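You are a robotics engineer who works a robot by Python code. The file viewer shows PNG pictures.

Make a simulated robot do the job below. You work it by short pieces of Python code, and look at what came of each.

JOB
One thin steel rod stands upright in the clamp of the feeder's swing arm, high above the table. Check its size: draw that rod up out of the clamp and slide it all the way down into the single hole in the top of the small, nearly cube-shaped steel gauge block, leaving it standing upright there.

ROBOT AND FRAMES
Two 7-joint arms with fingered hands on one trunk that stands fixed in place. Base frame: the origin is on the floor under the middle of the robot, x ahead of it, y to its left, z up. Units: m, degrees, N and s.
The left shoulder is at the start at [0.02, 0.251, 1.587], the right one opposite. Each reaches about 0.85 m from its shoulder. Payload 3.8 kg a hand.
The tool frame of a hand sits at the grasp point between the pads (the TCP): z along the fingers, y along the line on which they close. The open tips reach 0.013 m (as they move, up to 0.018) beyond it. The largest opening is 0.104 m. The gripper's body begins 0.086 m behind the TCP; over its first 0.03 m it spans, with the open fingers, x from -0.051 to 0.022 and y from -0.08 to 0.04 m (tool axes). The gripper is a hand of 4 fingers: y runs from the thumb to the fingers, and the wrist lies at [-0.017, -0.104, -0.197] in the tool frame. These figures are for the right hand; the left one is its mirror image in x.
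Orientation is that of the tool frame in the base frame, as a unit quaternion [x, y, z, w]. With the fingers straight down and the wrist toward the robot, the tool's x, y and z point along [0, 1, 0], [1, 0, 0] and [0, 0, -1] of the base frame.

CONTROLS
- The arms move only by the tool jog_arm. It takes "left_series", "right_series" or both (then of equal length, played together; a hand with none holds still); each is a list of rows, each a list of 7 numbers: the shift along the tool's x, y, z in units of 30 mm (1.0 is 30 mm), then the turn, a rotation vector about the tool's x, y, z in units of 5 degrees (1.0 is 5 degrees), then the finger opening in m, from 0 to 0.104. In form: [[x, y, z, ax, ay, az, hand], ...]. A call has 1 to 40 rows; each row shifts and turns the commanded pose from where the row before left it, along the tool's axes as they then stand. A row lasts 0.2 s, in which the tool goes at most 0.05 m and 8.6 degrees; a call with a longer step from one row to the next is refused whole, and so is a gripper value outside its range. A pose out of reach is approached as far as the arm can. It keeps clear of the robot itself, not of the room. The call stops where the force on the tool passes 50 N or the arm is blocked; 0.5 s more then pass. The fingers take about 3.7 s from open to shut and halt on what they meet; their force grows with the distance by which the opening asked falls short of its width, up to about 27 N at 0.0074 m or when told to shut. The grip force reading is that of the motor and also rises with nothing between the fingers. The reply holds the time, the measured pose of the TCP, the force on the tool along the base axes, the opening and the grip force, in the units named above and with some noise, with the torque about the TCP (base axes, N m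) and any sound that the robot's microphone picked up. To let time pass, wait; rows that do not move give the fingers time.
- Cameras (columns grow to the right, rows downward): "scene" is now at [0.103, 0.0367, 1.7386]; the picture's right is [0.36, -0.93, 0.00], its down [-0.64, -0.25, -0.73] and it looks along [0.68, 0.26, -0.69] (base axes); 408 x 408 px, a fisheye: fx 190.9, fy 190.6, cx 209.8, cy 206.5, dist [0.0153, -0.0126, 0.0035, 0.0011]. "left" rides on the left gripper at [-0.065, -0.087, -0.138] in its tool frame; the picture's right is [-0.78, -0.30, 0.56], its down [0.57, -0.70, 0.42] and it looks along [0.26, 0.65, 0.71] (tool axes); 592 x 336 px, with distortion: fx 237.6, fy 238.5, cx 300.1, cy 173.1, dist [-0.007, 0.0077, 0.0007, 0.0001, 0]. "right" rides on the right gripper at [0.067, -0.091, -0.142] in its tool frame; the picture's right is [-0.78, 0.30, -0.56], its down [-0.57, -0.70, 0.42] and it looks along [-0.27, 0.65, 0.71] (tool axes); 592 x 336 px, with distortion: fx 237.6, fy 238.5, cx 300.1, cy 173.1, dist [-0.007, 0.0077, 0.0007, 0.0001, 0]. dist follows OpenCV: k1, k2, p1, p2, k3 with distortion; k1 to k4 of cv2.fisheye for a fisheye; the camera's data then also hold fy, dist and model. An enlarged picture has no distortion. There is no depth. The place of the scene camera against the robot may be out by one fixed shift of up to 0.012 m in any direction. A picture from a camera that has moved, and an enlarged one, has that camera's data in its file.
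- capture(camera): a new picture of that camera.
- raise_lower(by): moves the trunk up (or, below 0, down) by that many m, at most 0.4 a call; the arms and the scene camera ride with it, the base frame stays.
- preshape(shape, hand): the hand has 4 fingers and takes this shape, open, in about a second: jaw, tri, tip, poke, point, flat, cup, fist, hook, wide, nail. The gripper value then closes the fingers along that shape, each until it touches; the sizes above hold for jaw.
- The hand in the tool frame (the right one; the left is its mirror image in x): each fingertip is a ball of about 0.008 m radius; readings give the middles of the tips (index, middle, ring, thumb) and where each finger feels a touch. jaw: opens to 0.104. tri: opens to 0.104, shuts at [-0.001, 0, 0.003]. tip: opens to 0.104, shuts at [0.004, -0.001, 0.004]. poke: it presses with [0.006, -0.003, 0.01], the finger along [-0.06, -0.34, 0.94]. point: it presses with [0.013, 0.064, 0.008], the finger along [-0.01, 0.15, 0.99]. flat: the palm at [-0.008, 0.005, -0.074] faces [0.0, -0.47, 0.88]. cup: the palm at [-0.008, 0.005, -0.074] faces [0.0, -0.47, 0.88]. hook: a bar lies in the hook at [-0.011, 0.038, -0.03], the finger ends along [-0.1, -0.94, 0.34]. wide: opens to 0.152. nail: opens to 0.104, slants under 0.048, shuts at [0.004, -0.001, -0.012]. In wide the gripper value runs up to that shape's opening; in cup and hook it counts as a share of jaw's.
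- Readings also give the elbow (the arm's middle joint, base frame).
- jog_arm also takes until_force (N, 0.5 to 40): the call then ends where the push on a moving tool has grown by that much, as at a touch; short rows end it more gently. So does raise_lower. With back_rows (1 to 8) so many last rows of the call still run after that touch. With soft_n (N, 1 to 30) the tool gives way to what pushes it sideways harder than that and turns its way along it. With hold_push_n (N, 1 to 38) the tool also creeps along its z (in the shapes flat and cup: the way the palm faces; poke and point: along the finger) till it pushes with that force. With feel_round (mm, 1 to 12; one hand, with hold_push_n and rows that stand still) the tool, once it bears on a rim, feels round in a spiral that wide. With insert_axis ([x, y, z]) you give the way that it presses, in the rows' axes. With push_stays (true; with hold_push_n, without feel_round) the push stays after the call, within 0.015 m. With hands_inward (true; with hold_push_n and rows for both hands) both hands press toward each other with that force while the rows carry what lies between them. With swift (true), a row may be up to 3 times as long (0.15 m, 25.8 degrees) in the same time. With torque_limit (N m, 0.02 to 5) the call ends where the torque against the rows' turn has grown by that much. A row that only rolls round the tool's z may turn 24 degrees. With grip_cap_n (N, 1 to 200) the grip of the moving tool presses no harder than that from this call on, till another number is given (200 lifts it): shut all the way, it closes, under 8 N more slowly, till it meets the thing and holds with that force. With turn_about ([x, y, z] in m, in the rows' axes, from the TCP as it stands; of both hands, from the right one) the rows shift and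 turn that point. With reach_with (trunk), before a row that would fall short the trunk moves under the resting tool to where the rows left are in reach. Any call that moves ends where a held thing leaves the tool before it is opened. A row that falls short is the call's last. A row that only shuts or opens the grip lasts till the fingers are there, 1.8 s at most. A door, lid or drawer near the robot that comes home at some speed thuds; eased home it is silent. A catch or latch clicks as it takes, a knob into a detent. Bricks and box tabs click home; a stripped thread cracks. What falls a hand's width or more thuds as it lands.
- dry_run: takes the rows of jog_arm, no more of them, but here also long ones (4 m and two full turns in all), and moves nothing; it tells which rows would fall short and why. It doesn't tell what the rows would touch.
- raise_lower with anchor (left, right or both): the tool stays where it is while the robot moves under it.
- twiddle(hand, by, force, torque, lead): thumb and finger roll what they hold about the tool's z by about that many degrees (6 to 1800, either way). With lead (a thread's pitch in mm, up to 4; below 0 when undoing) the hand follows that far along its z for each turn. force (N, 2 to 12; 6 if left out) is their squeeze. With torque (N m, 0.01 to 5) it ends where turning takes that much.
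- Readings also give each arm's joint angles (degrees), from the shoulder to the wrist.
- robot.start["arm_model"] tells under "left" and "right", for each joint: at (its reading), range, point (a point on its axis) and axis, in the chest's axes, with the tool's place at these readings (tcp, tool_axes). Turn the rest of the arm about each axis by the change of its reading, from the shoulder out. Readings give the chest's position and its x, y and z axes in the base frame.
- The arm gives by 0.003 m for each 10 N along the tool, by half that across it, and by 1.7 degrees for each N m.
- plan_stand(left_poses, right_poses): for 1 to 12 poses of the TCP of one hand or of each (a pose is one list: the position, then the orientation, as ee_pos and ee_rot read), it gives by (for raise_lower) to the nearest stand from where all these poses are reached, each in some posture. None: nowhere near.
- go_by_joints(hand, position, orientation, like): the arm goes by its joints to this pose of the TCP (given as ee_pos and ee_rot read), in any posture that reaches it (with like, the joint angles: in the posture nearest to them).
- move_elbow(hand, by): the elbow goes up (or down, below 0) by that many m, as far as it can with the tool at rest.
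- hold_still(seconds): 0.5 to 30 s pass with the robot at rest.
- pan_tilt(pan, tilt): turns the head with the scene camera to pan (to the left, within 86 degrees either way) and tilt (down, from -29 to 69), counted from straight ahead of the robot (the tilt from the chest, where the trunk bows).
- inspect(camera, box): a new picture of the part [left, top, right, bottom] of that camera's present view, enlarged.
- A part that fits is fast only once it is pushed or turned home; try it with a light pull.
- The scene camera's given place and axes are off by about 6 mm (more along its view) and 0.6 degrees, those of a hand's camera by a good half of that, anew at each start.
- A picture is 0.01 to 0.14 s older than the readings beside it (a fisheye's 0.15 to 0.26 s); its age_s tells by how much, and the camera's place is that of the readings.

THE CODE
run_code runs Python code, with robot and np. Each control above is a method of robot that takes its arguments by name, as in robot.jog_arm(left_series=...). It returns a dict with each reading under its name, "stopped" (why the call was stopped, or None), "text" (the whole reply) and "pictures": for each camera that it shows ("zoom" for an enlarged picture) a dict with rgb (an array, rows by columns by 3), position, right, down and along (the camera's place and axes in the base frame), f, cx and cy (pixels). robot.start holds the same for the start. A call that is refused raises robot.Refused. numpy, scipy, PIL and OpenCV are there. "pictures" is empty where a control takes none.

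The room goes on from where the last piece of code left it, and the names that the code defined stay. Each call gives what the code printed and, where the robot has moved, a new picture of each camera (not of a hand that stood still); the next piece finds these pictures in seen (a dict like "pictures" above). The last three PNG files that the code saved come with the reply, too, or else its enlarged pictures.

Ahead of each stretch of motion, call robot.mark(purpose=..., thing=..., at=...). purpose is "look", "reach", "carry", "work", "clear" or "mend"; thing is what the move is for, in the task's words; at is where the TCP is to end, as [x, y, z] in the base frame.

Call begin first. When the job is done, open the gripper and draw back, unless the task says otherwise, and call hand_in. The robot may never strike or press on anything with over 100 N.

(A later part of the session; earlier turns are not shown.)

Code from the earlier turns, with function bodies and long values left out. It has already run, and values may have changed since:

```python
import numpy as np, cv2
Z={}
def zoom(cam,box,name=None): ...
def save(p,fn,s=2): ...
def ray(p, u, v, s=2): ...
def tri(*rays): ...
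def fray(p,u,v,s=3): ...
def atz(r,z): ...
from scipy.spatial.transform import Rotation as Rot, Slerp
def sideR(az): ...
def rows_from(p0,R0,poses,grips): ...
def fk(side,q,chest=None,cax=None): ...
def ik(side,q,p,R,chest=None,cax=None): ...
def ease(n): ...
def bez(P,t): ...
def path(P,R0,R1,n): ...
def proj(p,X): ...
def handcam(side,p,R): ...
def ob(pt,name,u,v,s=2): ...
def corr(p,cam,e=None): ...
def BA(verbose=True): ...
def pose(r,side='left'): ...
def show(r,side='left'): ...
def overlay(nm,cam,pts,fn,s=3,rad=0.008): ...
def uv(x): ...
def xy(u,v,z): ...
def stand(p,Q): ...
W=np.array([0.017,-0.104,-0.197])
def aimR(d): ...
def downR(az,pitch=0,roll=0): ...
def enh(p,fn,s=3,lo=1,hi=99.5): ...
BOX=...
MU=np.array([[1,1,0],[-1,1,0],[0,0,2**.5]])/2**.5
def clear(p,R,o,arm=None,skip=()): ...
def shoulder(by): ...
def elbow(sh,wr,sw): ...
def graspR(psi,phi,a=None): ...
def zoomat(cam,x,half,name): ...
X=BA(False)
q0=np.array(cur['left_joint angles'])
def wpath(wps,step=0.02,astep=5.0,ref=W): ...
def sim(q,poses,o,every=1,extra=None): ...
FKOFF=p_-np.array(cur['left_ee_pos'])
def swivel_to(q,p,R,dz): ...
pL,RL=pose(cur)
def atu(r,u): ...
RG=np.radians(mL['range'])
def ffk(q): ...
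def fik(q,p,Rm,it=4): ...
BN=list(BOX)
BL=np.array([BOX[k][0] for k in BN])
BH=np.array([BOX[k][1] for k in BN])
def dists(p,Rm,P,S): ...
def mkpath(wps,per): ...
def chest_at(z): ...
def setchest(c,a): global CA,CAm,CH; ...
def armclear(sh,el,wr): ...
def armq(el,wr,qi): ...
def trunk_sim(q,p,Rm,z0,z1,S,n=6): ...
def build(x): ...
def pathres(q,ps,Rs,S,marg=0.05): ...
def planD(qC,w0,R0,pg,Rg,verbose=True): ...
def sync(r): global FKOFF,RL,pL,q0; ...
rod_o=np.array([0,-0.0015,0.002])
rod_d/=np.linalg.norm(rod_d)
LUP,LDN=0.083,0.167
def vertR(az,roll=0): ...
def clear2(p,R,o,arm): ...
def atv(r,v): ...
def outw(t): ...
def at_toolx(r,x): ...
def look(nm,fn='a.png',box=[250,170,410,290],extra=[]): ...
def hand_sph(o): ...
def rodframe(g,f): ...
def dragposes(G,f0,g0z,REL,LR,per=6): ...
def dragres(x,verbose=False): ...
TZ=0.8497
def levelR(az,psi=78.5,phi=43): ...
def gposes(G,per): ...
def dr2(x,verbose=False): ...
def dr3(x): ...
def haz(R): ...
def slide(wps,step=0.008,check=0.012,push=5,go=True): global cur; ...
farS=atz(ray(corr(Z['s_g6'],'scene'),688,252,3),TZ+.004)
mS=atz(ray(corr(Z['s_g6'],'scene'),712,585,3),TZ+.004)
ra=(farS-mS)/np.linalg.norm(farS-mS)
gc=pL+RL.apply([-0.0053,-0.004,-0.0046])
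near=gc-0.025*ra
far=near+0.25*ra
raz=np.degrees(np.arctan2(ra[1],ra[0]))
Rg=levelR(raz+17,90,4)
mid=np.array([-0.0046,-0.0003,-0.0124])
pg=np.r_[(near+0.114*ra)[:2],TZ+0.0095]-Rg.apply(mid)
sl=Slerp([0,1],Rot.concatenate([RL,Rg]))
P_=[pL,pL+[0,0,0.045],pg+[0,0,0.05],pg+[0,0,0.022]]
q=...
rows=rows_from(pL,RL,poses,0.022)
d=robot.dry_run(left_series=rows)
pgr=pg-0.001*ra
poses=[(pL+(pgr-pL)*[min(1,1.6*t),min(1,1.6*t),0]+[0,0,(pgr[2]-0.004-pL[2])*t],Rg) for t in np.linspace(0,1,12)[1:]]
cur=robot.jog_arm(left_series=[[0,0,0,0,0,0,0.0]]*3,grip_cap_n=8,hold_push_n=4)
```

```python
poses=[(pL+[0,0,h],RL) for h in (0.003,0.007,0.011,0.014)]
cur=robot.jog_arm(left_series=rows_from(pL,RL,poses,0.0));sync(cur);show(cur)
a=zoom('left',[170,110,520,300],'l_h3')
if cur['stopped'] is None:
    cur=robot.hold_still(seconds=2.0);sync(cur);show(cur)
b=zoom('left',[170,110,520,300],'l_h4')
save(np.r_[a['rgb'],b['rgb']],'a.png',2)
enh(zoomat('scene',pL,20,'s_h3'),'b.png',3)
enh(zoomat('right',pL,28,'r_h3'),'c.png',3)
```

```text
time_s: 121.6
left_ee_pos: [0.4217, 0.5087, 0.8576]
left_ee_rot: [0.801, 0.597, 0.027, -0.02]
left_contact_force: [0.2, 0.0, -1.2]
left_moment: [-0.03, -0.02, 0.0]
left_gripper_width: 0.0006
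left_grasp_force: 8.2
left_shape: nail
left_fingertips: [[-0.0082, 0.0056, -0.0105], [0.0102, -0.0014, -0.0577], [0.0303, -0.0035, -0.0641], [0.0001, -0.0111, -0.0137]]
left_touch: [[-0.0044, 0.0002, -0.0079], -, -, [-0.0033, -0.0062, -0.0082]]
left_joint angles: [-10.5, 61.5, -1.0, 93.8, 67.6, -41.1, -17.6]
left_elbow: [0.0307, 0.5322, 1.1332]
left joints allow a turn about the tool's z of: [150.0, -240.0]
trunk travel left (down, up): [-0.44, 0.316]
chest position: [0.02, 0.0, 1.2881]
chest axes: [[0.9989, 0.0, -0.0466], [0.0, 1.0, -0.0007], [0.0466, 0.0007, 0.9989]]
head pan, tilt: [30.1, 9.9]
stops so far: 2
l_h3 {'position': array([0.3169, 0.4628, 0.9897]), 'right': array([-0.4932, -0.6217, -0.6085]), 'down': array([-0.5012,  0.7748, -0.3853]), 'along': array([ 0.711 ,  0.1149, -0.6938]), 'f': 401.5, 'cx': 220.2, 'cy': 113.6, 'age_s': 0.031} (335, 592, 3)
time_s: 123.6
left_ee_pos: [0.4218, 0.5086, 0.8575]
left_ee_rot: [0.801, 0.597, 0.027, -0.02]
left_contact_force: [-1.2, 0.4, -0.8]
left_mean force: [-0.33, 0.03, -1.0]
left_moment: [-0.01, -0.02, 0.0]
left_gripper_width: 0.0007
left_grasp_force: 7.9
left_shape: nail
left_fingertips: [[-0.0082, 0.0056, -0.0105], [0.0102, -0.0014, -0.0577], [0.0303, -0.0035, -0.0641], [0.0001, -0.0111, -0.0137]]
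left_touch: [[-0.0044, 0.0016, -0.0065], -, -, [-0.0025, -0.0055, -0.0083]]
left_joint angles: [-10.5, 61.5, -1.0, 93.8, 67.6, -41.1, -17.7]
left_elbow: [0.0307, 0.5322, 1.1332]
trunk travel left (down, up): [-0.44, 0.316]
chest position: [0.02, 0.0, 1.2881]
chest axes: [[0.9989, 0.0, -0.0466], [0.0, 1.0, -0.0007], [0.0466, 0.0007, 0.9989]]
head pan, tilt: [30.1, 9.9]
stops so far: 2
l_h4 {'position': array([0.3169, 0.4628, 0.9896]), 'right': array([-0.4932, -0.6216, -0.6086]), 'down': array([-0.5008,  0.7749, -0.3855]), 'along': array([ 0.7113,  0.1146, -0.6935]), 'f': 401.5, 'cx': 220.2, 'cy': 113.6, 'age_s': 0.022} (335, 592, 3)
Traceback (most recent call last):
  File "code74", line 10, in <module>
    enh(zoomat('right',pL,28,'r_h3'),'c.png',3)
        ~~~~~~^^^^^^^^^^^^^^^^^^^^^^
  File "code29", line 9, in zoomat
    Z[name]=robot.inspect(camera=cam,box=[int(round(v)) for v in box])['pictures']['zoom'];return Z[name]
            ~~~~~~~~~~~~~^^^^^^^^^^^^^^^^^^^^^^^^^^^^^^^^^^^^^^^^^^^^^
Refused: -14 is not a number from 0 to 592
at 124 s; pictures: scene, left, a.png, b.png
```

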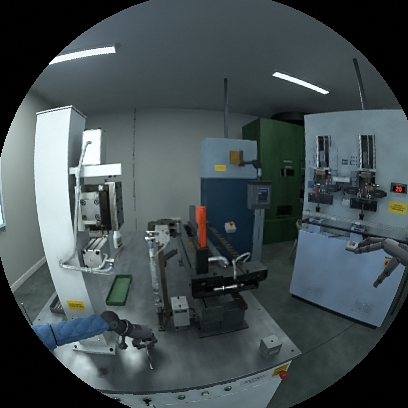

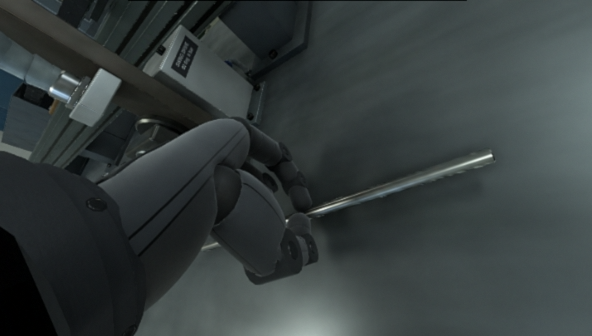

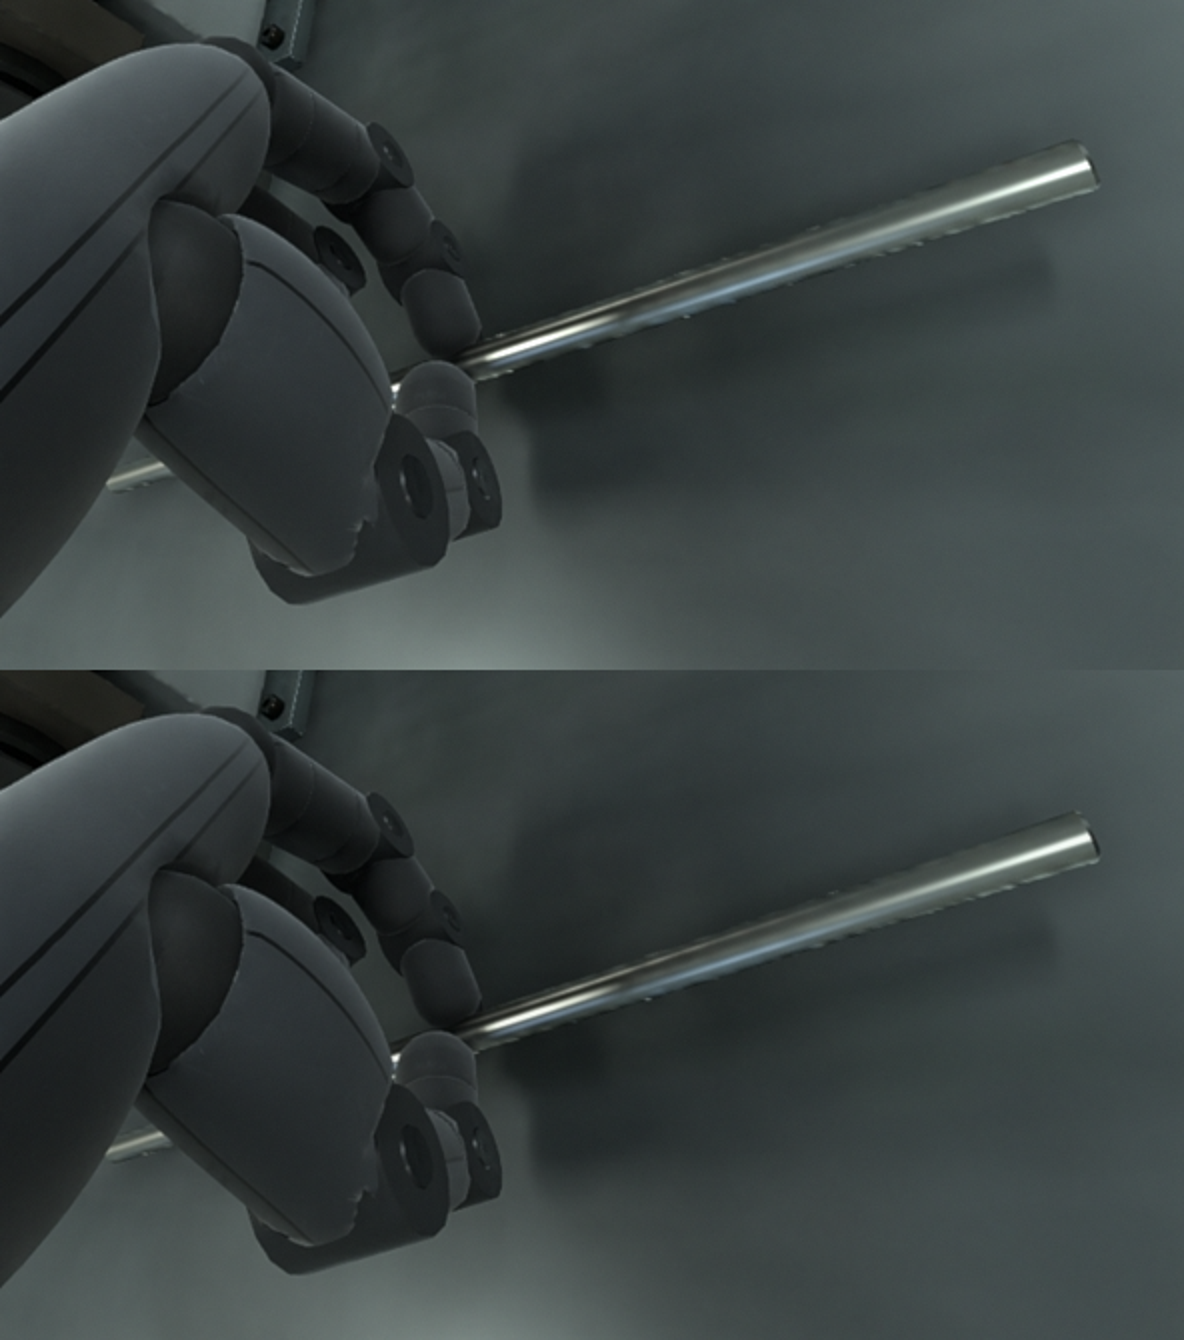

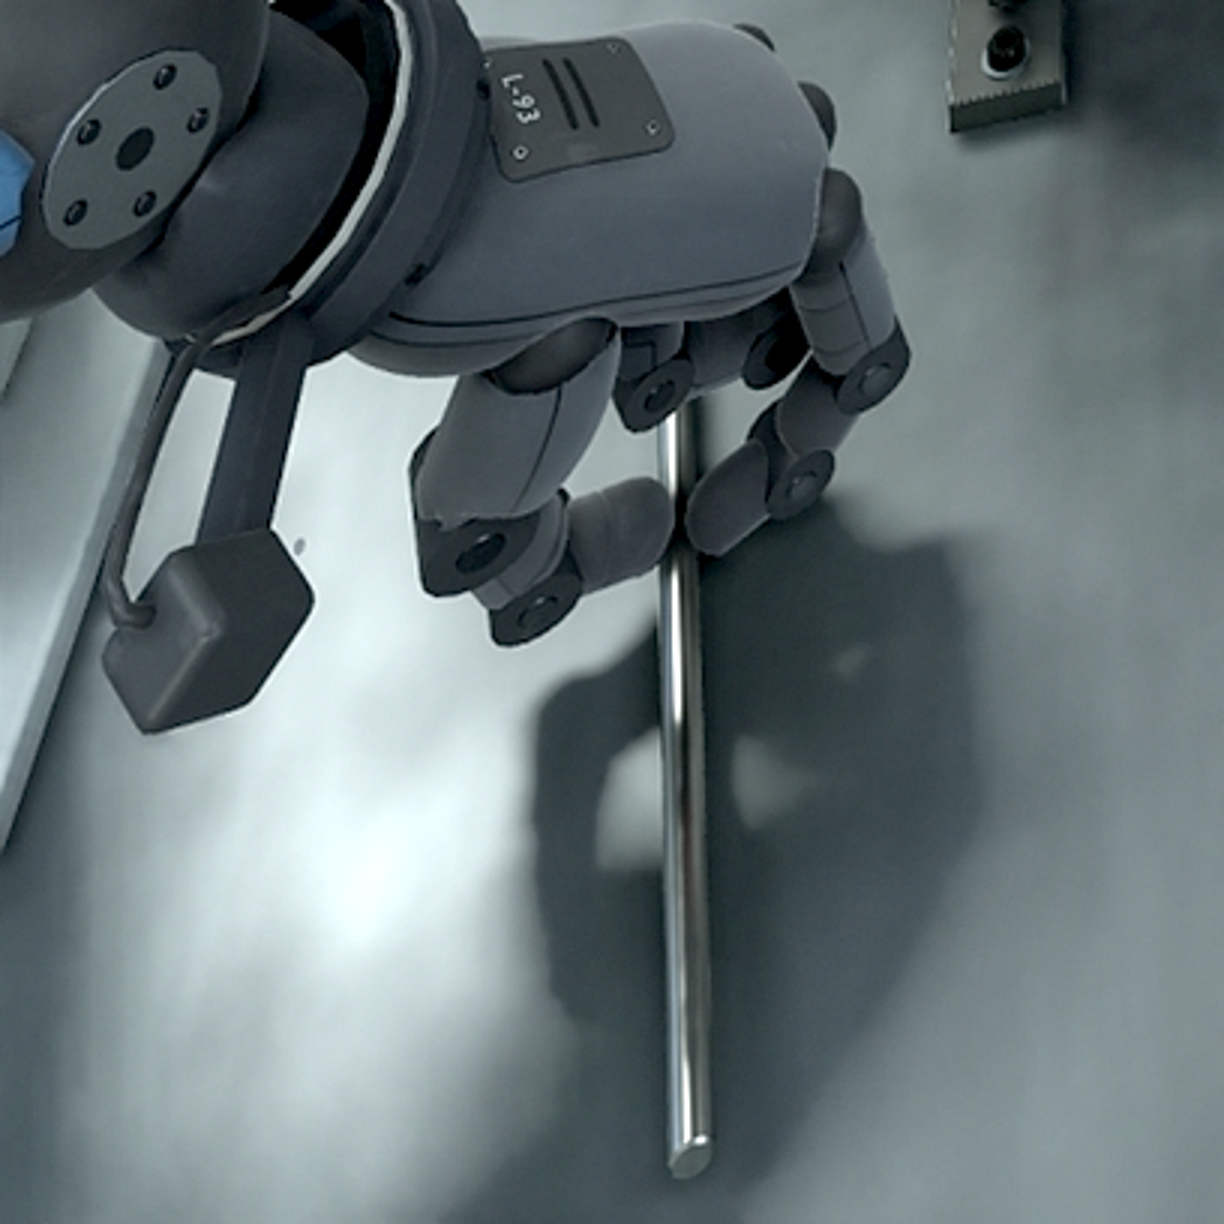

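```python
import inspect as _i
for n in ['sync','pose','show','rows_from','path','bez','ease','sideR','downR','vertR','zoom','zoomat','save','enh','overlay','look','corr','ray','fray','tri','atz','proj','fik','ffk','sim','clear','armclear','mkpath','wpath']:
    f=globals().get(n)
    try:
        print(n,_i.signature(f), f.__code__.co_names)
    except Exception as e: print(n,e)
print(cur.keys())
print(cur['text'])
a=robot.capture(camera='scene'); b=robot.capture(camera='left'); c=robot.capture(camera='right')
save(a['pictures']['scene'],'s.png',2);save(b['pictures']['left'],'l.png',2);save(c['pictures']['right'],'r.png',2)
```

```text
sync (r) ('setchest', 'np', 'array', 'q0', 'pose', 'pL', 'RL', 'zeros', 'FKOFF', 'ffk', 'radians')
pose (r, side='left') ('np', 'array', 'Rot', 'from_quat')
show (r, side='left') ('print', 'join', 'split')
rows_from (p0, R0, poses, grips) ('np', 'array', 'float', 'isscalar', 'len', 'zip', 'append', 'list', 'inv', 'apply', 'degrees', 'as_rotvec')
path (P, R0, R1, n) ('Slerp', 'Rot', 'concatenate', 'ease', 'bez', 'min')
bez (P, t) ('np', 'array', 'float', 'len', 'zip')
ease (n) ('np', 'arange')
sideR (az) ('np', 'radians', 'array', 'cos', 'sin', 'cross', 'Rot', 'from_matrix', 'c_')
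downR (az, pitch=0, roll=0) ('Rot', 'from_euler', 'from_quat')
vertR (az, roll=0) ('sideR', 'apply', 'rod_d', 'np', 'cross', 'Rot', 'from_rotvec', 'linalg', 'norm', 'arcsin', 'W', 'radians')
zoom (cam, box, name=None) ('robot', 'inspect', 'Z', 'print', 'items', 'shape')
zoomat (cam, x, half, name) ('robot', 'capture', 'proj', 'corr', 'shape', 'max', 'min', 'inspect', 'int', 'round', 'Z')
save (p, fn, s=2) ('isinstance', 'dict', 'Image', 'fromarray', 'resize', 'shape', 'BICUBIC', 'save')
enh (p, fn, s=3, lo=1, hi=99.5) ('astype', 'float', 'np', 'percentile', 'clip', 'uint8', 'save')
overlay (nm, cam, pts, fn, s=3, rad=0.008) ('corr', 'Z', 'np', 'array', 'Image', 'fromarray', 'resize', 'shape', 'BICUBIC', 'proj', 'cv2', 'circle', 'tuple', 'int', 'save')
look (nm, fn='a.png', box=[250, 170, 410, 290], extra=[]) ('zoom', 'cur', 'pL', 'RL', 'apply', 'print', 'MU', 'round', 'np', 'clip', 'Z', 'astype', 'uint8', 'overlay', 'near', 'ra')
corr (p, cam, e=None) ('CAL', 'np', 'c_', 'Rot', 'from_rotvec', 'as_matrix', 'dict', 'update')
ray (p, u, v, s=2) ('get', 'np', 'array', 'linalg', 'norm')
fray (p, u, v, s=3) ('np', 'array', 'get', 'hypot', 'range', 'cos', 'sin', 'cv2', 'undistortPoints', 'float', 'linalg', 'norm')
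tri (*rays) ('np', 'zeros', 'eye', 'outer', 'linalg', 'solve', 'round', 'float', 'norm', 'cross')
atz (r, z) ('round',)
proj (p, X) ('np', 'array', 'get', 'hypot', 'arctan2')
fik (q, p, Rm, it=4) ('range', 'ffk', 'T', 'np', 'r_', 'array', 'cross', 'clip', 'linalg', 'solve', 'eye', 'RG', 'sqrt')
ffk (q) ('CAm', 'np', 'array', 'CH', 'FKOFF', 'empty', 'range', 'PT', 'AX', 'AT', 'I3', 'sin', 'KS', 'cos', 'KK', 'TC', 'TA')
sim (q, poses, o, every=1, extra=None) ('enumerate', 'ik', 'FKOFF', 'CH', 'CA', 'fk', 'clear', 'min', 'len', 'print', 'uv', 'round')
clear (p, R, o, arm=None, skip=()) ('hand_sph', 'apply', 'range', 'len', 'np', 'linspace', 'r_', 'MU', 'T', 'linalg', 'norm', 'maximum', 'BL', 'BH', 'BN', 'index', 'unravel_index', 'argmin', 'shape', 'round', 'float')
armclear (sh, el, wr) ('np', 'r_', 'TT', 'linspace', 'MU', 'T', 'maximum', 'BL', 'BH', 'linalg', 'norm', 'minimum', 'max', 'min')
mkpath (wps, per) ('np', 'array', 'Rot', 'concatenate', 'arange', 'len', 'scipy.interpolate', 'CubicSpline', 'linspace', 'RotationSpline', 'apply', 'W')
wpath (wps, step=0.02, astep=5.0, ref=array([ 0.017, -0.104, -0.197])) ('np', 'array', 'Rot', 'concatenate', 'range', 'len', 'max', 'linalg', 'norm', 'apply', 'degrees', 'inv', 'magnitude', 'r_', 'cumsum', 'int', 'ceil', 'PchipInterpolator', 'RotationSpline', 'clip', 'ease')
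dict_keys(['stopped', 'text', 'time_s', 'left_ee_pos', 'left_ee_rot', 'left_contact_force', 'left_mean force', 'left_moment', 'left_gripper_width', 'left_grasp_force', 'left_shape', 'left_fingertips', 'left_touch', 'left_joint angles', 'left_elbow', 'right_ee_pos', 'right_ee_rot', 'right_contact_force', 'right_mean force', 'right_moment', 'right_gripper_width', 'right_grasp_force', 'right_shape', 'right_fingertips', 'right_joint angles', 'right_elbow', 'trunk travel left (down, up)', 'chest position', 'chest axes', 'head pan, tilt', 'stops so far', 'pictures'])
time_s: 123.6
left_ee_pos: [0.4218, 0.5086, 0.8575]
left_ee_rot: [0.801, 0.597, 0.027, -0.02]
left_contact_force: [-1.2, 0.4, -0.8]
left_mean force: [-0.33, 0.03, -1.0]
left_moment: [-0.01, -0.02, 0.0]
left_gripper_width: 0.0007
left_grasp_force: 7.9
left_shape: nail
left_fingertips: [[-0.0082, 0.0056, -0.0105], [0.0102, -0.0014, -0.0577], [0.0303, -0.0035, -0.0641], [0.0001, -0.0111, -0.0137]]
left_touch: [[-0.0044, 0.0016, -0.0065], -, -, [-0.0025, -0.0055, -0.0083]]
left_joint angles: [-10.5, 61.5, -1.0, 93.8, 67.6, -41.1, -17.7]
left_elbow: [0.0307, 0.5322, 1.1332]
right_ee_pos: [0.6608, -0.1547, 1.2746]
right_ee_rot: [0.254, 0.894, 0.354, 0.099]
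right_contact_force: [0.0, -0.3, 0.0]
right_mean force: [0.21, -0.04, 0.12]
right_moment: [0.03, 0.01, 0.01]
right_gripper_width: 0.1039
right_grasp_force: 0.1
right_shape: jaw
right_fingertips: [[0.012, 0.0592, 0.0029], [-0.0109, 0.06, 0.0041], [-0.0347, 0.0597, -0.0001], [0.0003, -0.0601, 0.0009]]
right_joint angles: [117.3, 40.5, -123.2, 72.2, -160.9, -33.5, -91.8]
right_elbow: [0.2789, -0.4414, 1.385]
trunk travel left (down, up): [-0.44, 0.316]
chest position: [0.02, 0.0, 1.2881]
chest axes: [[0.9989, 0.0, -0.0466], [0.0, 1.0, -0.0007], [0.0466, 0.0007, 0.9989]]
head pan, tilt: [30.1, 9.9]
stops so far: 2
at 124 s; pictures: s.png, l.png, r.png
```

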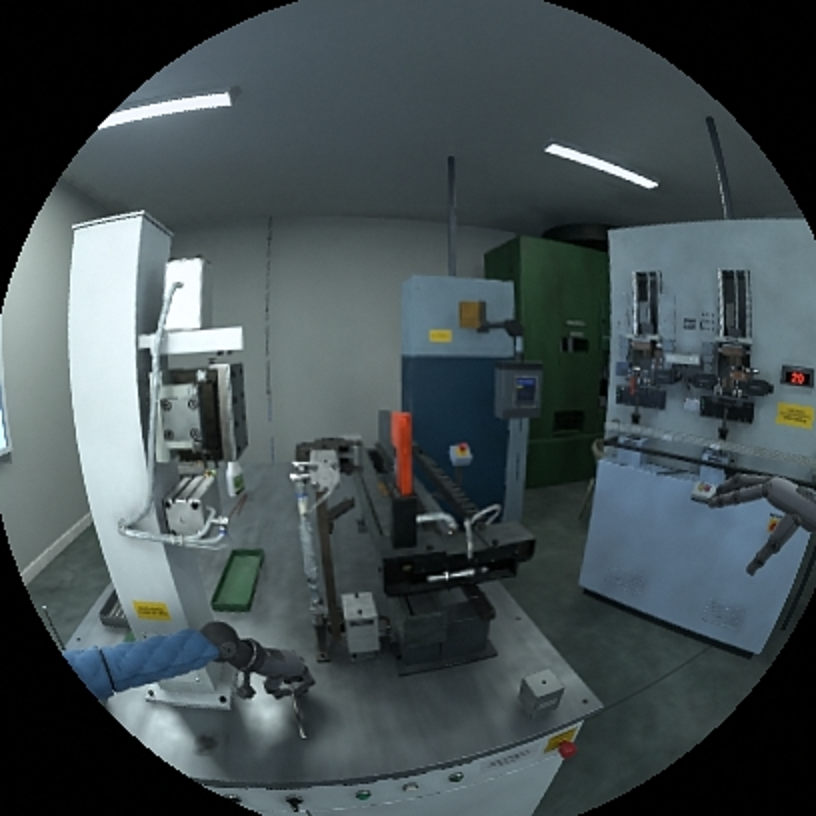

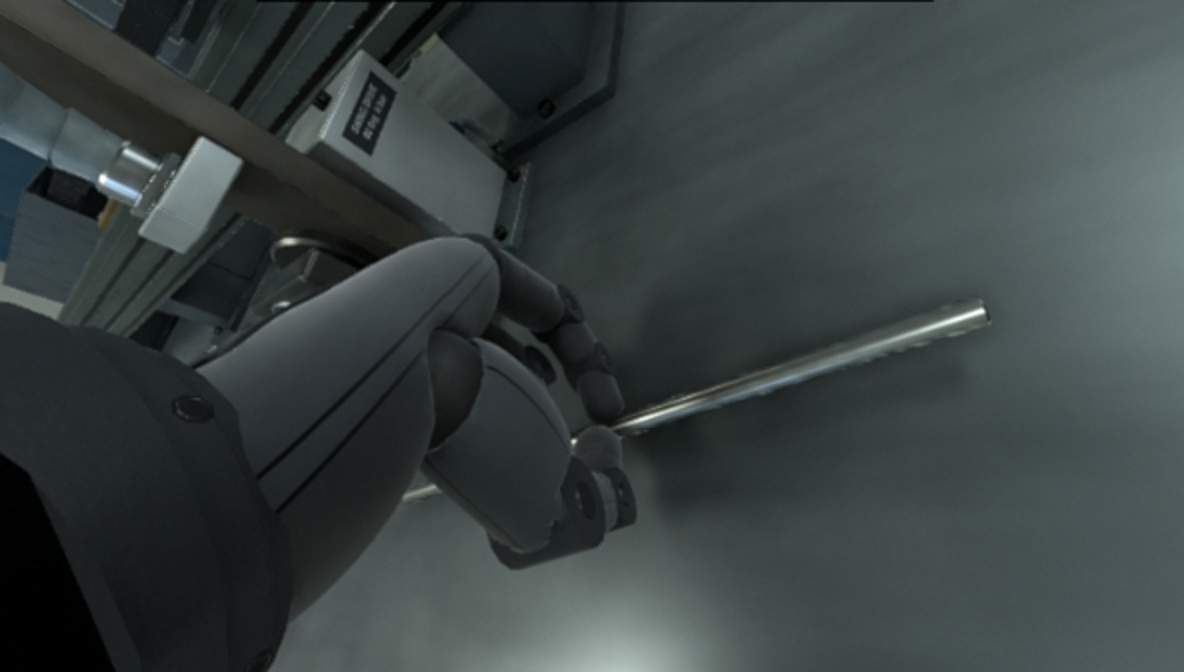

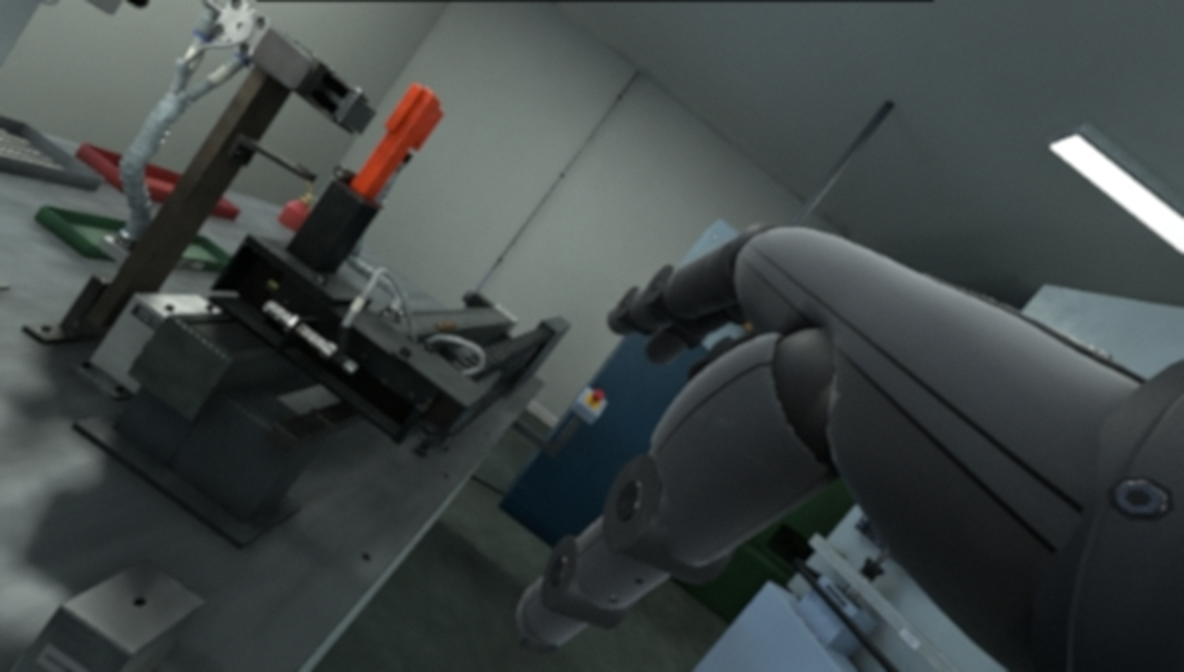

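```python
sync(cur)
print(pL,RL.as_quat(),W,FKOFF)
zoom('scene',[120,315,180,375],'s_h');
zoom('left',[170,110,520,300],'l_h');
enh(Z['s_h'],'a.png',2); enh(Z['l_h'],'b.png',2)
print(rod_o,rod_d,LUP,LDN)
print(BOX)
```

```text
[0.4218 0.5086 0.8575] [ 0.80134505  0.59725717  0.02701163 -0.02000862] [ 0.017 -0.104 -0.197] [-0.00276662 -0.00378433  0.00049026]
s_h {'position': array([0.1311, 0.0565, 1.503 ]), 'right': array([ 5.011e-01, -8.654e-01, -8.000e-04]), 'down': array([-0.1522, -0.0873, -0.9845]), 'along': array([ 0.8519,  0.4934, -0.1755]), 'f': 571.1, 'cx': 460.5, 'cy': -367.3, 'age_s': 0.194} (408, 408, 3)
l_h {'position': array([0.3169, 0.4628, 0.9896]), 'right': array([-0.4932, -0.6216, -0.6086]), 'down': array([-0.5008,  0.7749, -0.3855]), 'along': array([ 0.7113,  0.1146, -0.6935]), 'f': 401.5, 'cx': 220.2, 'cy': 113.6, 'age_s': 0.022} (335, 592, 3)
[ 0.     -0.0015  0.002 ] [0.96506321 0.         0.26201716] 0.083 0.167
{'table': ([0.453, -0.53, 0.5], [2.2, 0.9, 0.85]), 'drive': ([0.765, -0.137, 0.85], [0.857, -0.055, 0.965]), 'sarm': ([0.763, -0.056, 0.9], [0.83, -0.036, 1.3]), 'brk': ([0.763, -0.04, 0.98], [0.805, 0.003, 1.0]), 'hose': ([0.71, -0.035, 1.0], [0.81, 0.002, 1.3]), 'bear': ([0.773, -0.035, 0.85], [0.85, 0.002, 0.948]), 'foot': ([0.74, -0.03, 0.85], [0.88, 0.008, 0.86]), 'car': ([0.72, -0.49, 1.03], [0.88, -0.148, 1.125]), 'rail': ([0.68, -0.37, 0.85], [2, -0.168, 1.025]), 'orange': ([0.76, -0.225, 1.1], [0.86, -0.175, 1.39]), 'clamp': ([0.69, -0.135, 1.26], [0.86, 0.01, 1.34]), 'seatb': ([0.77, -0.115, 1.16], [0.865, -0.05, 1.21]), 'col': ([0.65, 0.22, 0.85], [0.8, 0.36, 1.75]), 'colplate': ([0.615, 0.188, 0.85], [0.82, 0.39, 0.868]), 'tray': ([0.93, 0.168, 0.85], [1.26, 0.32, 0.883]), 'press': ([0.62, 0.07, 1.34], [0.78, 0.23, 1.7]), 'lowcyl':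 ([0.635, 0.105, 1.2], [0.79, 0.3, 1.3]), 'rack': ([0.53, 0.47, 0.85], [0.63, 0.7, 1.12]), 'block': ([0.49, -0.438, 0.85], [0.555, -0.375, 0.92])}
at 124 s; pictures: a.png, b.png
```

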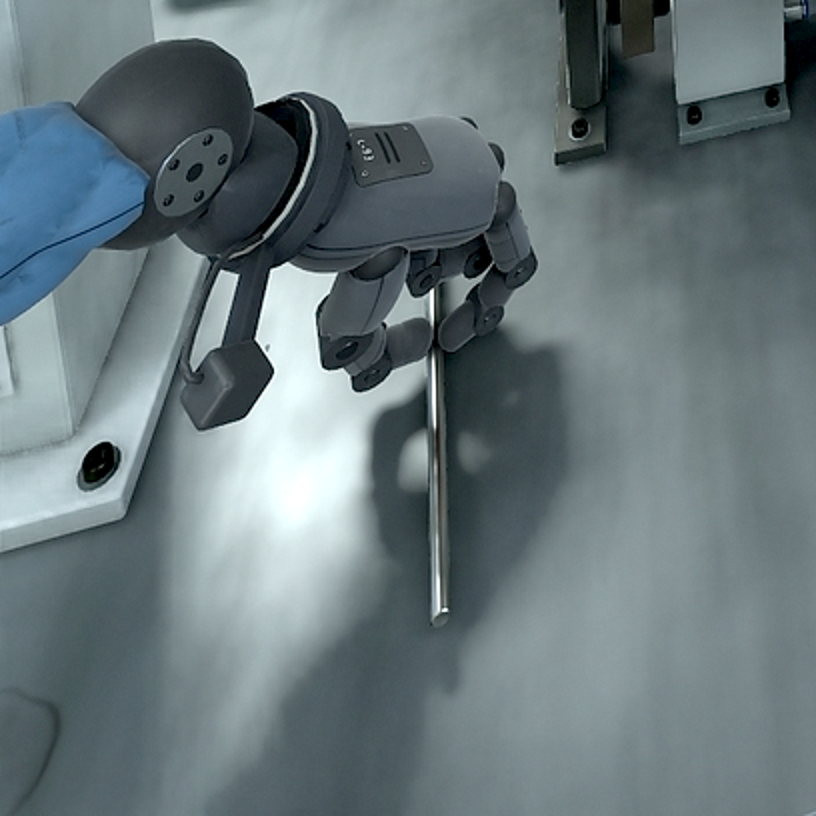

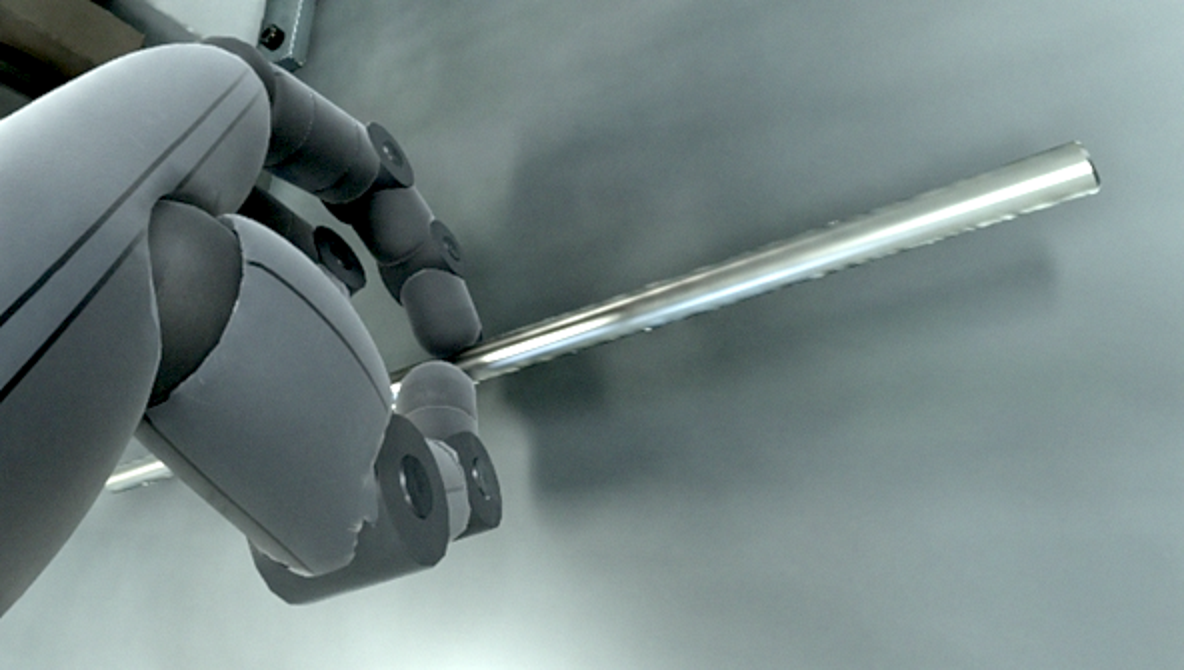

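```python
S=corr(Z['s_h'],'scene');L=corr(Z['l_h'],'left')
ne=tri(ray(S,440,618),ray(L,1090,166));print('near',ne)
def plane(P,a,b):
    r1=ray(P,*a);r2=ray(P,*b);n=np.cross(r1[1],r2[1]);return r1[0],n/np.linalg.norm(n)
o1,n1=plane(S,(440,618),(433,290));o2,n2=plane(L,(1090,166),(112,480))
d=np.cross(n1,n2);d/=np.linalg.norm(d);d*=np.sign(d[0]);print('dir',d,'angle between planes',np.degrees(np.arccos(abs(n1@n2))))
dt=RL.inv().apply(d);net=RL.inv().apply(np.array(ne[0])-pL);print(dt,net)
for s in [0,.1,.11,.115,.12,.2,.25]:
    x=np.array(ne[0])+s*d;print(s,(net+s*dt).round(4),np.array(proj(L,x))*2,np.array(proj(S,x))*2)
print(X['hole'])
```

```text
near (array([0.3518, 0.408 , 0.8595]), [0.0003, 0.0003])
dir [ 0.58259187  0.8123017  -0.02743465] angle between planes 28.038457208700855
[0.9409304  0.32616277 0.09092764] [-0.11601062 -0.03833238 -0.00982477]
0 [-0.116  -0.0383 -0.0098] [1087.53283878  164.35519798] [439.20994124 618.31896435]
0.1 [-0.0219 -0.0057 -0.0007] [538.92488462 341.00619948] [434.14587963 378.76120732]
0.11 [-0.0125 -0.0025  0.0002] [501.49704268 353.05791275] [433.72632993 358.91421626]
0.115 [-0.0078 -0.0008  0.0006] [483.58248495 358.82637553] [433.52142343 349.22102059]
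0.12 [-0.0031  0.0008  0.0011] [466.17091128 364.43287815] [433.31966285 339.67664381]
0.2 [0.0722 0.0269 0.0084] [241.87645196 436.65538343] [430.46668666 204.7152965 ]
0.25 [0.1192 0.0432 0.0129] [139.17743567 469.72432445] [428.98025121 134.39878549]
[0.65305799 0.08329038 0.9172816 ]
at 124 s; pictures: none, as the robot has not moved
```

```python
rod_o=np.array([-0.003,-0.002,-0.005]);rod_d=np.array([0.95,0.305,0.06]);rod_d/=np.linalg.norm(rod_d);LUP=0.118;LDN=0.132
def rodclear(p,R):
    pts=p+R.apply(rod_o+np.linspace(-LUP,LDN,26)[:,None]*rod_d)
    m=pts@MU.T
    D=np.linalg.norm(np.maximum(np.maximum(BL[None]-m[:,None],m[:,None]-BH[None]),0),axis=2)-0.004
    i,j=np.unravel_index(np.argmin(D),D.shape);return round(float(D[i,j]),3),BN[j]
def simp(poses,q=None,every=2,pr=True):
    q=np.radians(q0) if q is None else q
    for i,(p,R) in enumerate(poses):
        r=fik(q,p,R.as_matrix(),6)
        q=r[0] if isinstance(r,tuple) else r
        f=ffk(q)
        if pr and (i%every==0 or i==len(poses)-1):
            tip=p+R.apply(rod_o+LDN*rod_d)
            print(i,np.round(MU@p,3),'tip',np.round(MU@tip,3),np.degrees(q).round(0),'err',round(float(np.linalg.norm(f[0]-p)),4),clear(p,R,0.005),rodclear(p,R))
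    return q
r=fik(np.radians(q0),pL,RL.as_matrix(),4);print(r)
print([np.shape(x) for x in ffk(np.radians(q0))]); print(np.degrees(RG))
H=X['hole'].copy()
for az in [-30,-45,-60,-75,-90]:
    R=vertR(az);p=H+[0,0,0.015]-R.apply(rod_o+LDN*rod_d)
    ps=path([pL,p],RL,R,30)
    q=simp(ps,pr=False);q2=simp(path([p,p-[0,0,0.08]],R,R,8),q,pr=False)
    print(az,R.apply(rod_d).round(3),np.degrees(q).round(0),np.degrees(q2).round(0),np.degrees((RL.inv()*R).magnitude()).round())
```

```text
(array([-0.18138024,  1.07376607, -0.01875334,  1.63619053,  1.18114574,
       -0.71925835, -0.30972378]), array([[0.03929702, 0.18338479, 1.28781398],
       [0.0393044 , 0.25238484, 1.28786466],
       [0.02897403, 0.33741842, 1.24298946],
       [0.03356432, 0.535562  , 1.13109786],
       [0.12521706, 0.55523455, 1.09708646],
       [0.32270963, 0.54183113, 1.05469869],
       [0.35523112, 0.5351929 , 1.01089256]]), np.float64(8.033754727506376e-07))
[(3,), (3, 3), (7, 3), (7, 3)]
[[ -66.  170.]
 [ -23.  147.]
 [-147.  147.]
 [   2.  144.]
 [-164.  164.]
 [-115.  115.]
 [-172.  172.]]
-30 [-0.  0. -1.] [ 18. -23.  -4.  92. -38. -34. 116.] [ 16. -23.  -1.  80. -50. -21. 131.] 123.0
-45 [ 0.  0. -1.] [ 20. -21.   3.  94.   0. -36.  80.] [ 17. -17.   1.  83.   6. -23.  79.] 115.0
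-60 [-0.  0. -1.] [ 24.  -4.  -5.  91.  27. -41.  75.] [ 22.  -0. -10.  79.  37. -26.  67.] 107.0
-75 [ 0. -0. -1.] [ 31.   9. -13.  82.  57. -42.  61.] [ 29.   7. -14.  69.  71. -34.  41.] 100.0
-90 [-0.  0. -1.] [ 40.  12. -15.  67.  81. -52.  39.] [ 40.   8. -12.  52.  88. -51.  20.] 95.0
at 124 s; pictures: none, as the robot has not moved
```

```python
def simp(poses,q=None,every=2,pr=True):
    q=np.radians(q0) if q is None else q
    for i,(p,R) in enumerate(poses):
        q,P,e=fik(q,p,R.as_matrix(),6)
        if pr and (i%every==0 or i==len(poses)-1):
            tip=p+R.apply(rod_o+LDN*rod_d)
            print(i,np.round(MU@p,3),'tip',np.round(MU@tip,3),np.degrees(q).round(0),'e',round(float(e),4),clear(p,R,0.005,skip=('table',)),rodclear(p,R),np.round(armclear(P[1],P[3],P[5]),3),P[3].round(2))
    return q
from scipy.spatial.transform import Slerp
RV=vertR(-72)
pH=H+[0,0,0.018]-RV.apply(rod_o+LDN*rod_d)
RM=vertR(-60)
pM=np.array(xy(0.59,-0.14,1.03))
print(MU@pL)
n=36
ctrl=[pL,pL+[0,0,0.05],np.array(xy(0.61,0.04,0.96)),np.array(xy(0.60,-0.05,1.015)),pM]
sl=Slerp([0,1],Rot.concatenate([RL,RM]))
E=ease(n)
ps1=[(bez(ctrl,t),sl(min(1,t**1.35))) for t in E]
q1=simp(ps1)
ps2=path([pM,np.array(xy(0.57,-0.25,1.085)),pH+[0,0,0.03],pH],RM,RV,20)
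q2=simp(ps2,q1)
rows=rows_from(pL,RL,ps1,0.0)
print(np.abs(np.array(rows)).max(0))
print(robot.dry_run(left_series=rows)['text'][:600])
```

```text
[0.65789215 0.06137687 0.8575    ]
0 [0.658 0.061 0.861] tip [0.784 0.086 0.865] [-11.  62.  -1.  94.  68. -41. -17.] e 0.0 (0.031, 'h17', 'col') (0.011, 'table') 0.029 [0.03 0.54 1.13]
2 [0.657 0.061 0.868] tip [0.783 0.088 0.87 ] [-11.  62.   1.  95.  70. -42. -17.] e 0.0001 (0.028, 'h17', 'col') (0.016, 'table') 0.026 [0.03 0.54 1.14]
4 [0.656 0.06  0.877] tip [0.78  0.089 0.874] [-13.  63.   2.  95.  72. -42. -16.] e 0.0001 (0.024, 'h17', 'col') (0.02, 'table') 0.022 [0.03 0.54 1.14]
6 [0.653 0.058 0.887] tip [0.777 0.091 0.879] [-14.  63.   5.  96.  75. -43. -15.] e 0.0 (0.02, 'h17', 'col') (0.025, 'table') 0.018 [0.03 0.54 1.14]
8 [0.649 0.055 0.899] tip [0.771 0.091 0.883] [-15.  63.   7.  96.  79. -44. -14.] e 0.0 (0.015, 'h17', 'col') (0.029, 'table') 0.013 [0.02 0.54 1.14]
10 [0.644 0.049 0.911] tip [0.763 0.09  0.886] [-16.  63.  10.  97.  82. -45. -11.] e 0.0 (0.011, 'h17', 'col') (0.032, 'table') 0.01 [0.02 0.54 1.14]
12 [0.638 0.042 0.924] tip [0.752 0.087 0.888] [-17.  62.  13.  97.  85. -46.  -8.] e 0.0 (0.009, 'h17', 'col') (0.034, 'table') 0.007 [0.02 0.54 1.14]
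14 [0.631 0.032 0.938] tip [0.74 0.08 0.89] [-18.  61.  15.  98.  88. -47.  -5.] e 0.0 (0.008, 'h17', 'col') (0.036, 'table') 0.006 [0.01 0.54 1.14]
16 [0.624 0.02  0.952] tip [0.726 0.07  0.891] [-18.  60.  16.  99.  91. -47.   0.] e 0.0 (0.01, 'h17', 'col') (0.037, 'table') 0.008 [0.01 0.54 1.13]
18 [0.618 0.005 0.965] tip [0.71  0.056 0.892] [-17.  59.  17. 100.  93. -47.   5.] e 0.0 (0.014, 'h17', 'col') (0.038, 'table') 0.013 [0.01 0.53 1.13]
20 [ 0.612 -0.012  0.978] tip [0.694 0.038 0.892] [-17.  57.  17. 101.  94. -46.  12.] e 0.0 (0.022, 'h17', 'col') (0.038, 'table') 0.02 [0.01 0.53 1.12]
22 [ 0.607 -0.03   0.99 ] tip [0.677 0.017 0.893] [-15.  55.  16. 102.  95. -44.  18.] e 0.0 (0.028, 'h9', 'hose') (0.039, 'table') 0.031 [0.01 0.52 1.11]
24 [ 0.603 -0.049  1.   ] tip [ 0.66  -0.007  0.894] [-14.  53.  14. 104.  95. -41.  25.] e 0.0 (0.03, 'h9', 'hose') (0.04, 'table') 0.044 [0.01 0.51 1.1 ]
26 [ 0.599 -0.069  1.009] tip [ 0.644 -0.033  0.895] [-13.  51.  12. 105.  94. -38.  33.] e 0.0 (0.034, 'h14', 'hose') (0.041, 'table') 0.06 [0.02 0.51 1.09]
28 [ 0.596 -0.088  1.017] tip [ 0.629 -0.059  0.896] [-11.  49.  10. 106.  91. -34.  40.] e 0.0 (0.04, 'h14', 'hose') (0.042, 'table') 0.077 [0.02 0.5  1.08]
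30 [ 0.594 -0.106  1.022] tip [ 0.615 -0.084  0.898] [ -9.  47.   8. 107.  88. -31.  48.] e 0.0 (0.047, 'h14', 'hose') (0.044, 'table') 0.095 [0.02 0.49 1.07]
32 [ 0.592 -0.121  1.026] tip [ 0.604 -0.107  0.899] [ -8.  44.   6. 107.  84. -28.  55.] e 0.0 (0.053, 'h14', 'hose') (0.045, 'table') 0.11 [0.03 0.48 1.06]
34 [ 0.591 -0.135  1.029] tip [ 0.594 -0.127  0.901] [ -7.  42.   4. 108.  80. -26.  62.] e 0.0 (0.053, 'h2', 'rail') (0.047, 'table') 0.121 [0.03 0.47 1.05]
35 [ 0.59 -0.14  1.03] tip [ 0.59  -0.135  0.902] [ -6.  40.   4. 108.  78. -26.  64.] e 0.0 (0.05, 'h2', 'rail') (0.048, 'table') 0.127 [0.03 0.46 1.04]
0 [ 0.588 -0.15   1.035] tip [ 0.589 -0.145  0.906] [ -4.  40.   3. 108.  75. -27.  67.] e 0.0 (0.043, 'h2', 'rail') (0.052, 'table') 0.125 [0.04 0.46 1.04]
2 [ 0.583 -0.176  1.046] tip [ 0.583 -0.171  0.918] [  0.  38.   0. 109.  68. -29.  73.] e 0.0 (0.035, 'h2', 'rail') (0.064, 'table') 0.125 [0.06 0.45 1.03]
4 [ 0.575 -0.211  1.058] tip [ 0.575 -0.206  0.93 ] [  6.  34.  -3. 108.  61. -33.  78.] e 0.0 (0.046, 'h2', 'rail') (0.076, 'table') 0.129 [0.09 0.43 1.02]
6 [ 0.564 -0.252  1.068] tip [ 0.565 -0.247  0.94 ] [ 12.  30.  -7. 106.  55. -36.  81.] e 0.0 (0.057, 'h14', 'rail') (0.086, 'table') 0.134 [0.12 0.41 1.02]
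8 [ 0.553 -0.295  1.076] tip [ 0.554 -0.29   0.948] [ 18.  25. -11. 103.  50. -38.  83.] e 0.0 (0.068, 'h14', 'rail') (0.086, 'block') 0.134 [0.15 0.38 1.01]
10 [ 0.542 -0.334  1.08 ] tip [ 0.543 -0.329  0.952] [ 23.  21. -14.  99.  47. -39.  83.] e 0.0 (0.078, 'h14', 'rail') (0.052, 'block') 0.134 [0.17 0.36 1.01]
12 [ 0.532 -0.367  1.08 ] tip [ 0.533 -0.362  0.952] [ 27.  18. -17.  95.  46. -39.  82.] e 0.0 (0.085, 'h14', 'rail') (0.03, 'block') 0.138 [0.19 0.34 1.02]
14 [ 0.525 -0.39   1.077] tip [ 0.526 -0.385  0.949] [ 30.  15. -19.  90.  47. -37.  80.] e 0.0 (0.089, 'h14', 'rail') (0.025, 'block') 0.139 [0.21 0.33 1.02]
16 [ 0.521 -0.403  1.072] tip [ 0.522 -0.398  0.943] [ 31.  15. -20.  87.  49. -36.  78.] e 0.0 (0.089, 'h14', 'rail') (0.019, 'block') 0.136 [0.22 0.32 1.03]
18 [ 0.519 -0.407  1.066] tip [ 0.521 -0.402  0.938] [ 32.  15. -21.  85.  51. -35.  76.] e 0.0 (0.088, 'h14', 'rail') (0.014, 'block') 0.132 [0.22 0.32 1.03]
19 [ 0.519 -0.408  1.064] tip [ 0.521 -0.403  0.935] [ 32.  15. -22.  85.  52. -35.  75.] e 0.0001 (0.087, 'h14', 'rail') (0.011, 'block') 0.13 [0.22 0.32 1.03]
[0.35484279 0.09937496 0.24397937 0.15969422 0.70913845 0.40420491
 0.        ]
every row is in reach
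left fingertips at the last pose, as now bent (base frame): [[0.517, 0.331, 1.036], [0.483, 0.365, 1.023], [0.472, 0.368, 1.006], [0.5, 0.324, 1.034]]
at 124 s; pictures: scene
```

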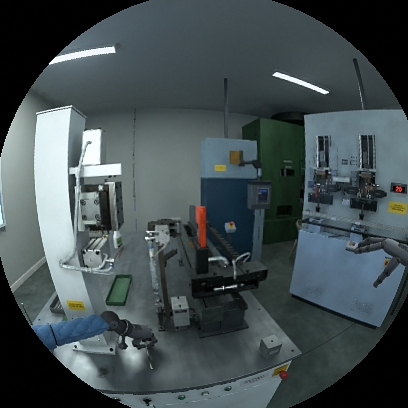

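```python
RM=vertR(-60)
pM=np.array(xy(0.575,-0.19,1.045))
n=38
ctrl=[pL,np.array(xy(0.645,0.055,0.91)),np.array(xy(0.555,0.02,0.92)),np.array(xy(0.57,-0.08,1.01)),pM]
sl=Slerp([0,1],Rot.concatenate([RL,RM]))
E=ease(n)
def rs(t):
    s=np.clip((t-0.12)/0.88,0,1);return float(s*s*(3-2*s)*0.5+0.5*s**1.7)
ps1=[(bez(ctrl,t),sl(min(1,rs(t)))) for t in E]
q1=simp(ps1)
rows=rows_from(pL,RL,ps1,0.0)
print(np.abs(np.array(rows)).max(0), np.round(rows[-1],2))
print(robot.dry_run(left_series=rows)['text'][:600])
```

```text
0 [0.657 0.061 0.86 ] tip [0.783 0.086 0.866] [-11.  62.  -1.  94.  68. -41. -17.] e 0.0 (0.032, 'h17', 'col') (0.011, 'table') 0.03 [0.03 0.54 1.13]
2 [0.654 0.06  0.867] tip [0.78  0.084 0.872] [-12.  62.   0.  96.  67. -42. -16.] e 0.0 (0.035, 'h17', 'col') (0.017, 'table') 0.033 [0.03 0.54 1.14]
4 [0.65  0.058 0.875] tip [0.776 0.082 0.88 ] [-13.  63.   1.  98.  66. -42. -14.] e 0.0 (0.039, 'h17', 'col') (0.025, 'table') 0.037 [0.03 0.54 1.14]
6 [0.644 0.054 0.883] tip [0.77  0.079 0.888] [-15.  64.   3. 100.  65. -43. -11.] e 0.0 (0.045, 'h17', 'col') (0.033, 'table') 0.043 [0.03 0.54 1.14]
8 [0.636 0.05  0.891] tip [0.762 0.076 0.894] [-16.  64.   5. 103.  65. -44.  -9.] e 0.0001 (0.045, 'h9', 'hose') (0.04, 'table') 0.048 [0.02 0.54 1.15]
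10 [0.627 0.043 0.9  ] tip [0.752 0.073 0.897] [-17.  64.   7. 104.  66. -45.  -6.] e 0.0 (0.043, 'h9', 'hose') (0.043, 'table') 0.052 [0.02 0.54 1.15]
12 [0.617 0.034 0.91 ] tip [0.74  0.069 0.898] [-18.  63.   9. 106.  69. -45.  -3.] e 0.0 (0.042, 'h9', 'hose') (0.044, 'table') 0.054 [0.02 0.54 1.15]
14 [0.607 0.023 0.92 ] tip [0.727 0.063 0.897] [-19.  62.  11. 107.  72. -46.   0.] e 0.0 (0.042, 'h9', 'hose') (0.043, 'table') 0.055 [0.01 0.54 1.14]
16 [0.597 0.009 0.932] tip [0.711 0.054 0.894] [-19.  60.  12. 107.  75. -47.   4.] e 0.0 (0.043, 'h9', 'hose') (0.04, 'table') 0.056 [0.01 0.53 1.13]
18 [ 0.589 -0.007  0.944] tip [0.695 0.042 0.89 ] [-18.  58.  13. 108.  78. -47.   9.] e 0.0 (0.045, 'h9', 'hose') (0.036, 'table') 0.058 [0.01 0.53 1.12]
20 [ 0.582 -0.025  0.957] tip [0.677 0.026 0.887] [-17.  55.  14. 108.  81. -46.  15.] e 0.0 (0.047, 'h9', 'hose') (0.033, 'table') 0.062 [0.01 0.52 1.11]
22 [ 0.577 -0.045  0.971] tip [0.658 0.005 0.885] [-15.  52.  14. 108.  82. -45.  21.] e 0.0 (0.051, 'h9', 'hose') (0.031, 'table') 0.068 [0.01 0.51 1.1 ]
24 [ 0.574 -0.066  0.984] tip [ 0.641 -0.02   0.885] [-13.  49.  13. 109.  83. -44.  29.] e 0.0 (0.056, 'h9', 'hose') (0.031, 'table') 0.079 [0.01 0.5  1.08]
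26 [ 0.572 -0.088  0.998] tip [ 0.624 -0.048  0.888] [-11.  46.  11. 109.  81. -42.  36.] e 0.0 (0.06, 'h14', 'hose') (0.034, 'table') 0.088 [0.02 0.49 1.07]
28 [ 0.572 -0.11   1.01 ] tip [ 0.61  -0.077  0.892] [ -8.  43.  10. 110.  79. -40.  45.] e 0.0 (0.063, 'h14', 'hose') (0.038, 'table') 0.096 [0.02 0.47 1.05]
30 [ 0.572 -0.131  1.021] tip [ 0.599 -0.106  0.898] [ -6.  39.   8. 110.  75. -38.  53.] e 0.0 (0.06, 'h2', 'rail') (0.044, 'table') 0.106 [0.03 0.46 1.04]
32 [ 0.573 -0.151  1.03 ] tip [ 0.589 -0.133  0.904] [ -3.  35.   7. 110.  71. -37.  60.] e 0.0 (0.05, 'h2', 'rail') (0.05, 'table') 0.115 [0.04 0.44 1.03]
34 [ 0.574 -0.169  1.038] tip [ 0.582 -0.157  0.91 ] [ -1.  32.   6. 110.  66. -37.  65.] e 0.0 (0.044, 'h2', 'rail') (0.056, 'table') 0.125 [0.05 0.43 1.01]
36 [ 0.575 -0.184  1.043] tip [ 0.577 -0.177  0.915] [  1.  29.   5. 110.  63. -37.  70.] e 0.0 (0.041, 'h2', 'rail') (0.061, 'table') 0.135 [0.06 0.41 1.01]
37 [ 0.575 -0.19   1.045] tip [ 0.575 -0.185  0.917] [  1.  27.   5. 110.  61. -37.  71.] e 0.0 (0.041, 'h2', 'rail') (0.063, 'table') 0.139 [0.06 0.4  1.  ]
[0.39184041 0.14911965 0.25166867 0.19636767 0.87199066 0.49702975
 0.        ] [-0.1   0.04  0.19 -0.06 -0.26 -0.15  0.  ]
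every row is in reach
left fingertips at the last pose, as now bent (base frame): [[0.542, 0.285, 1.051], [0.508, 0.319, 1.038], [0.497, 0.322, 1.021], [0.525, 0.279, 1.049]]
at 124 s; pictures: scene
```

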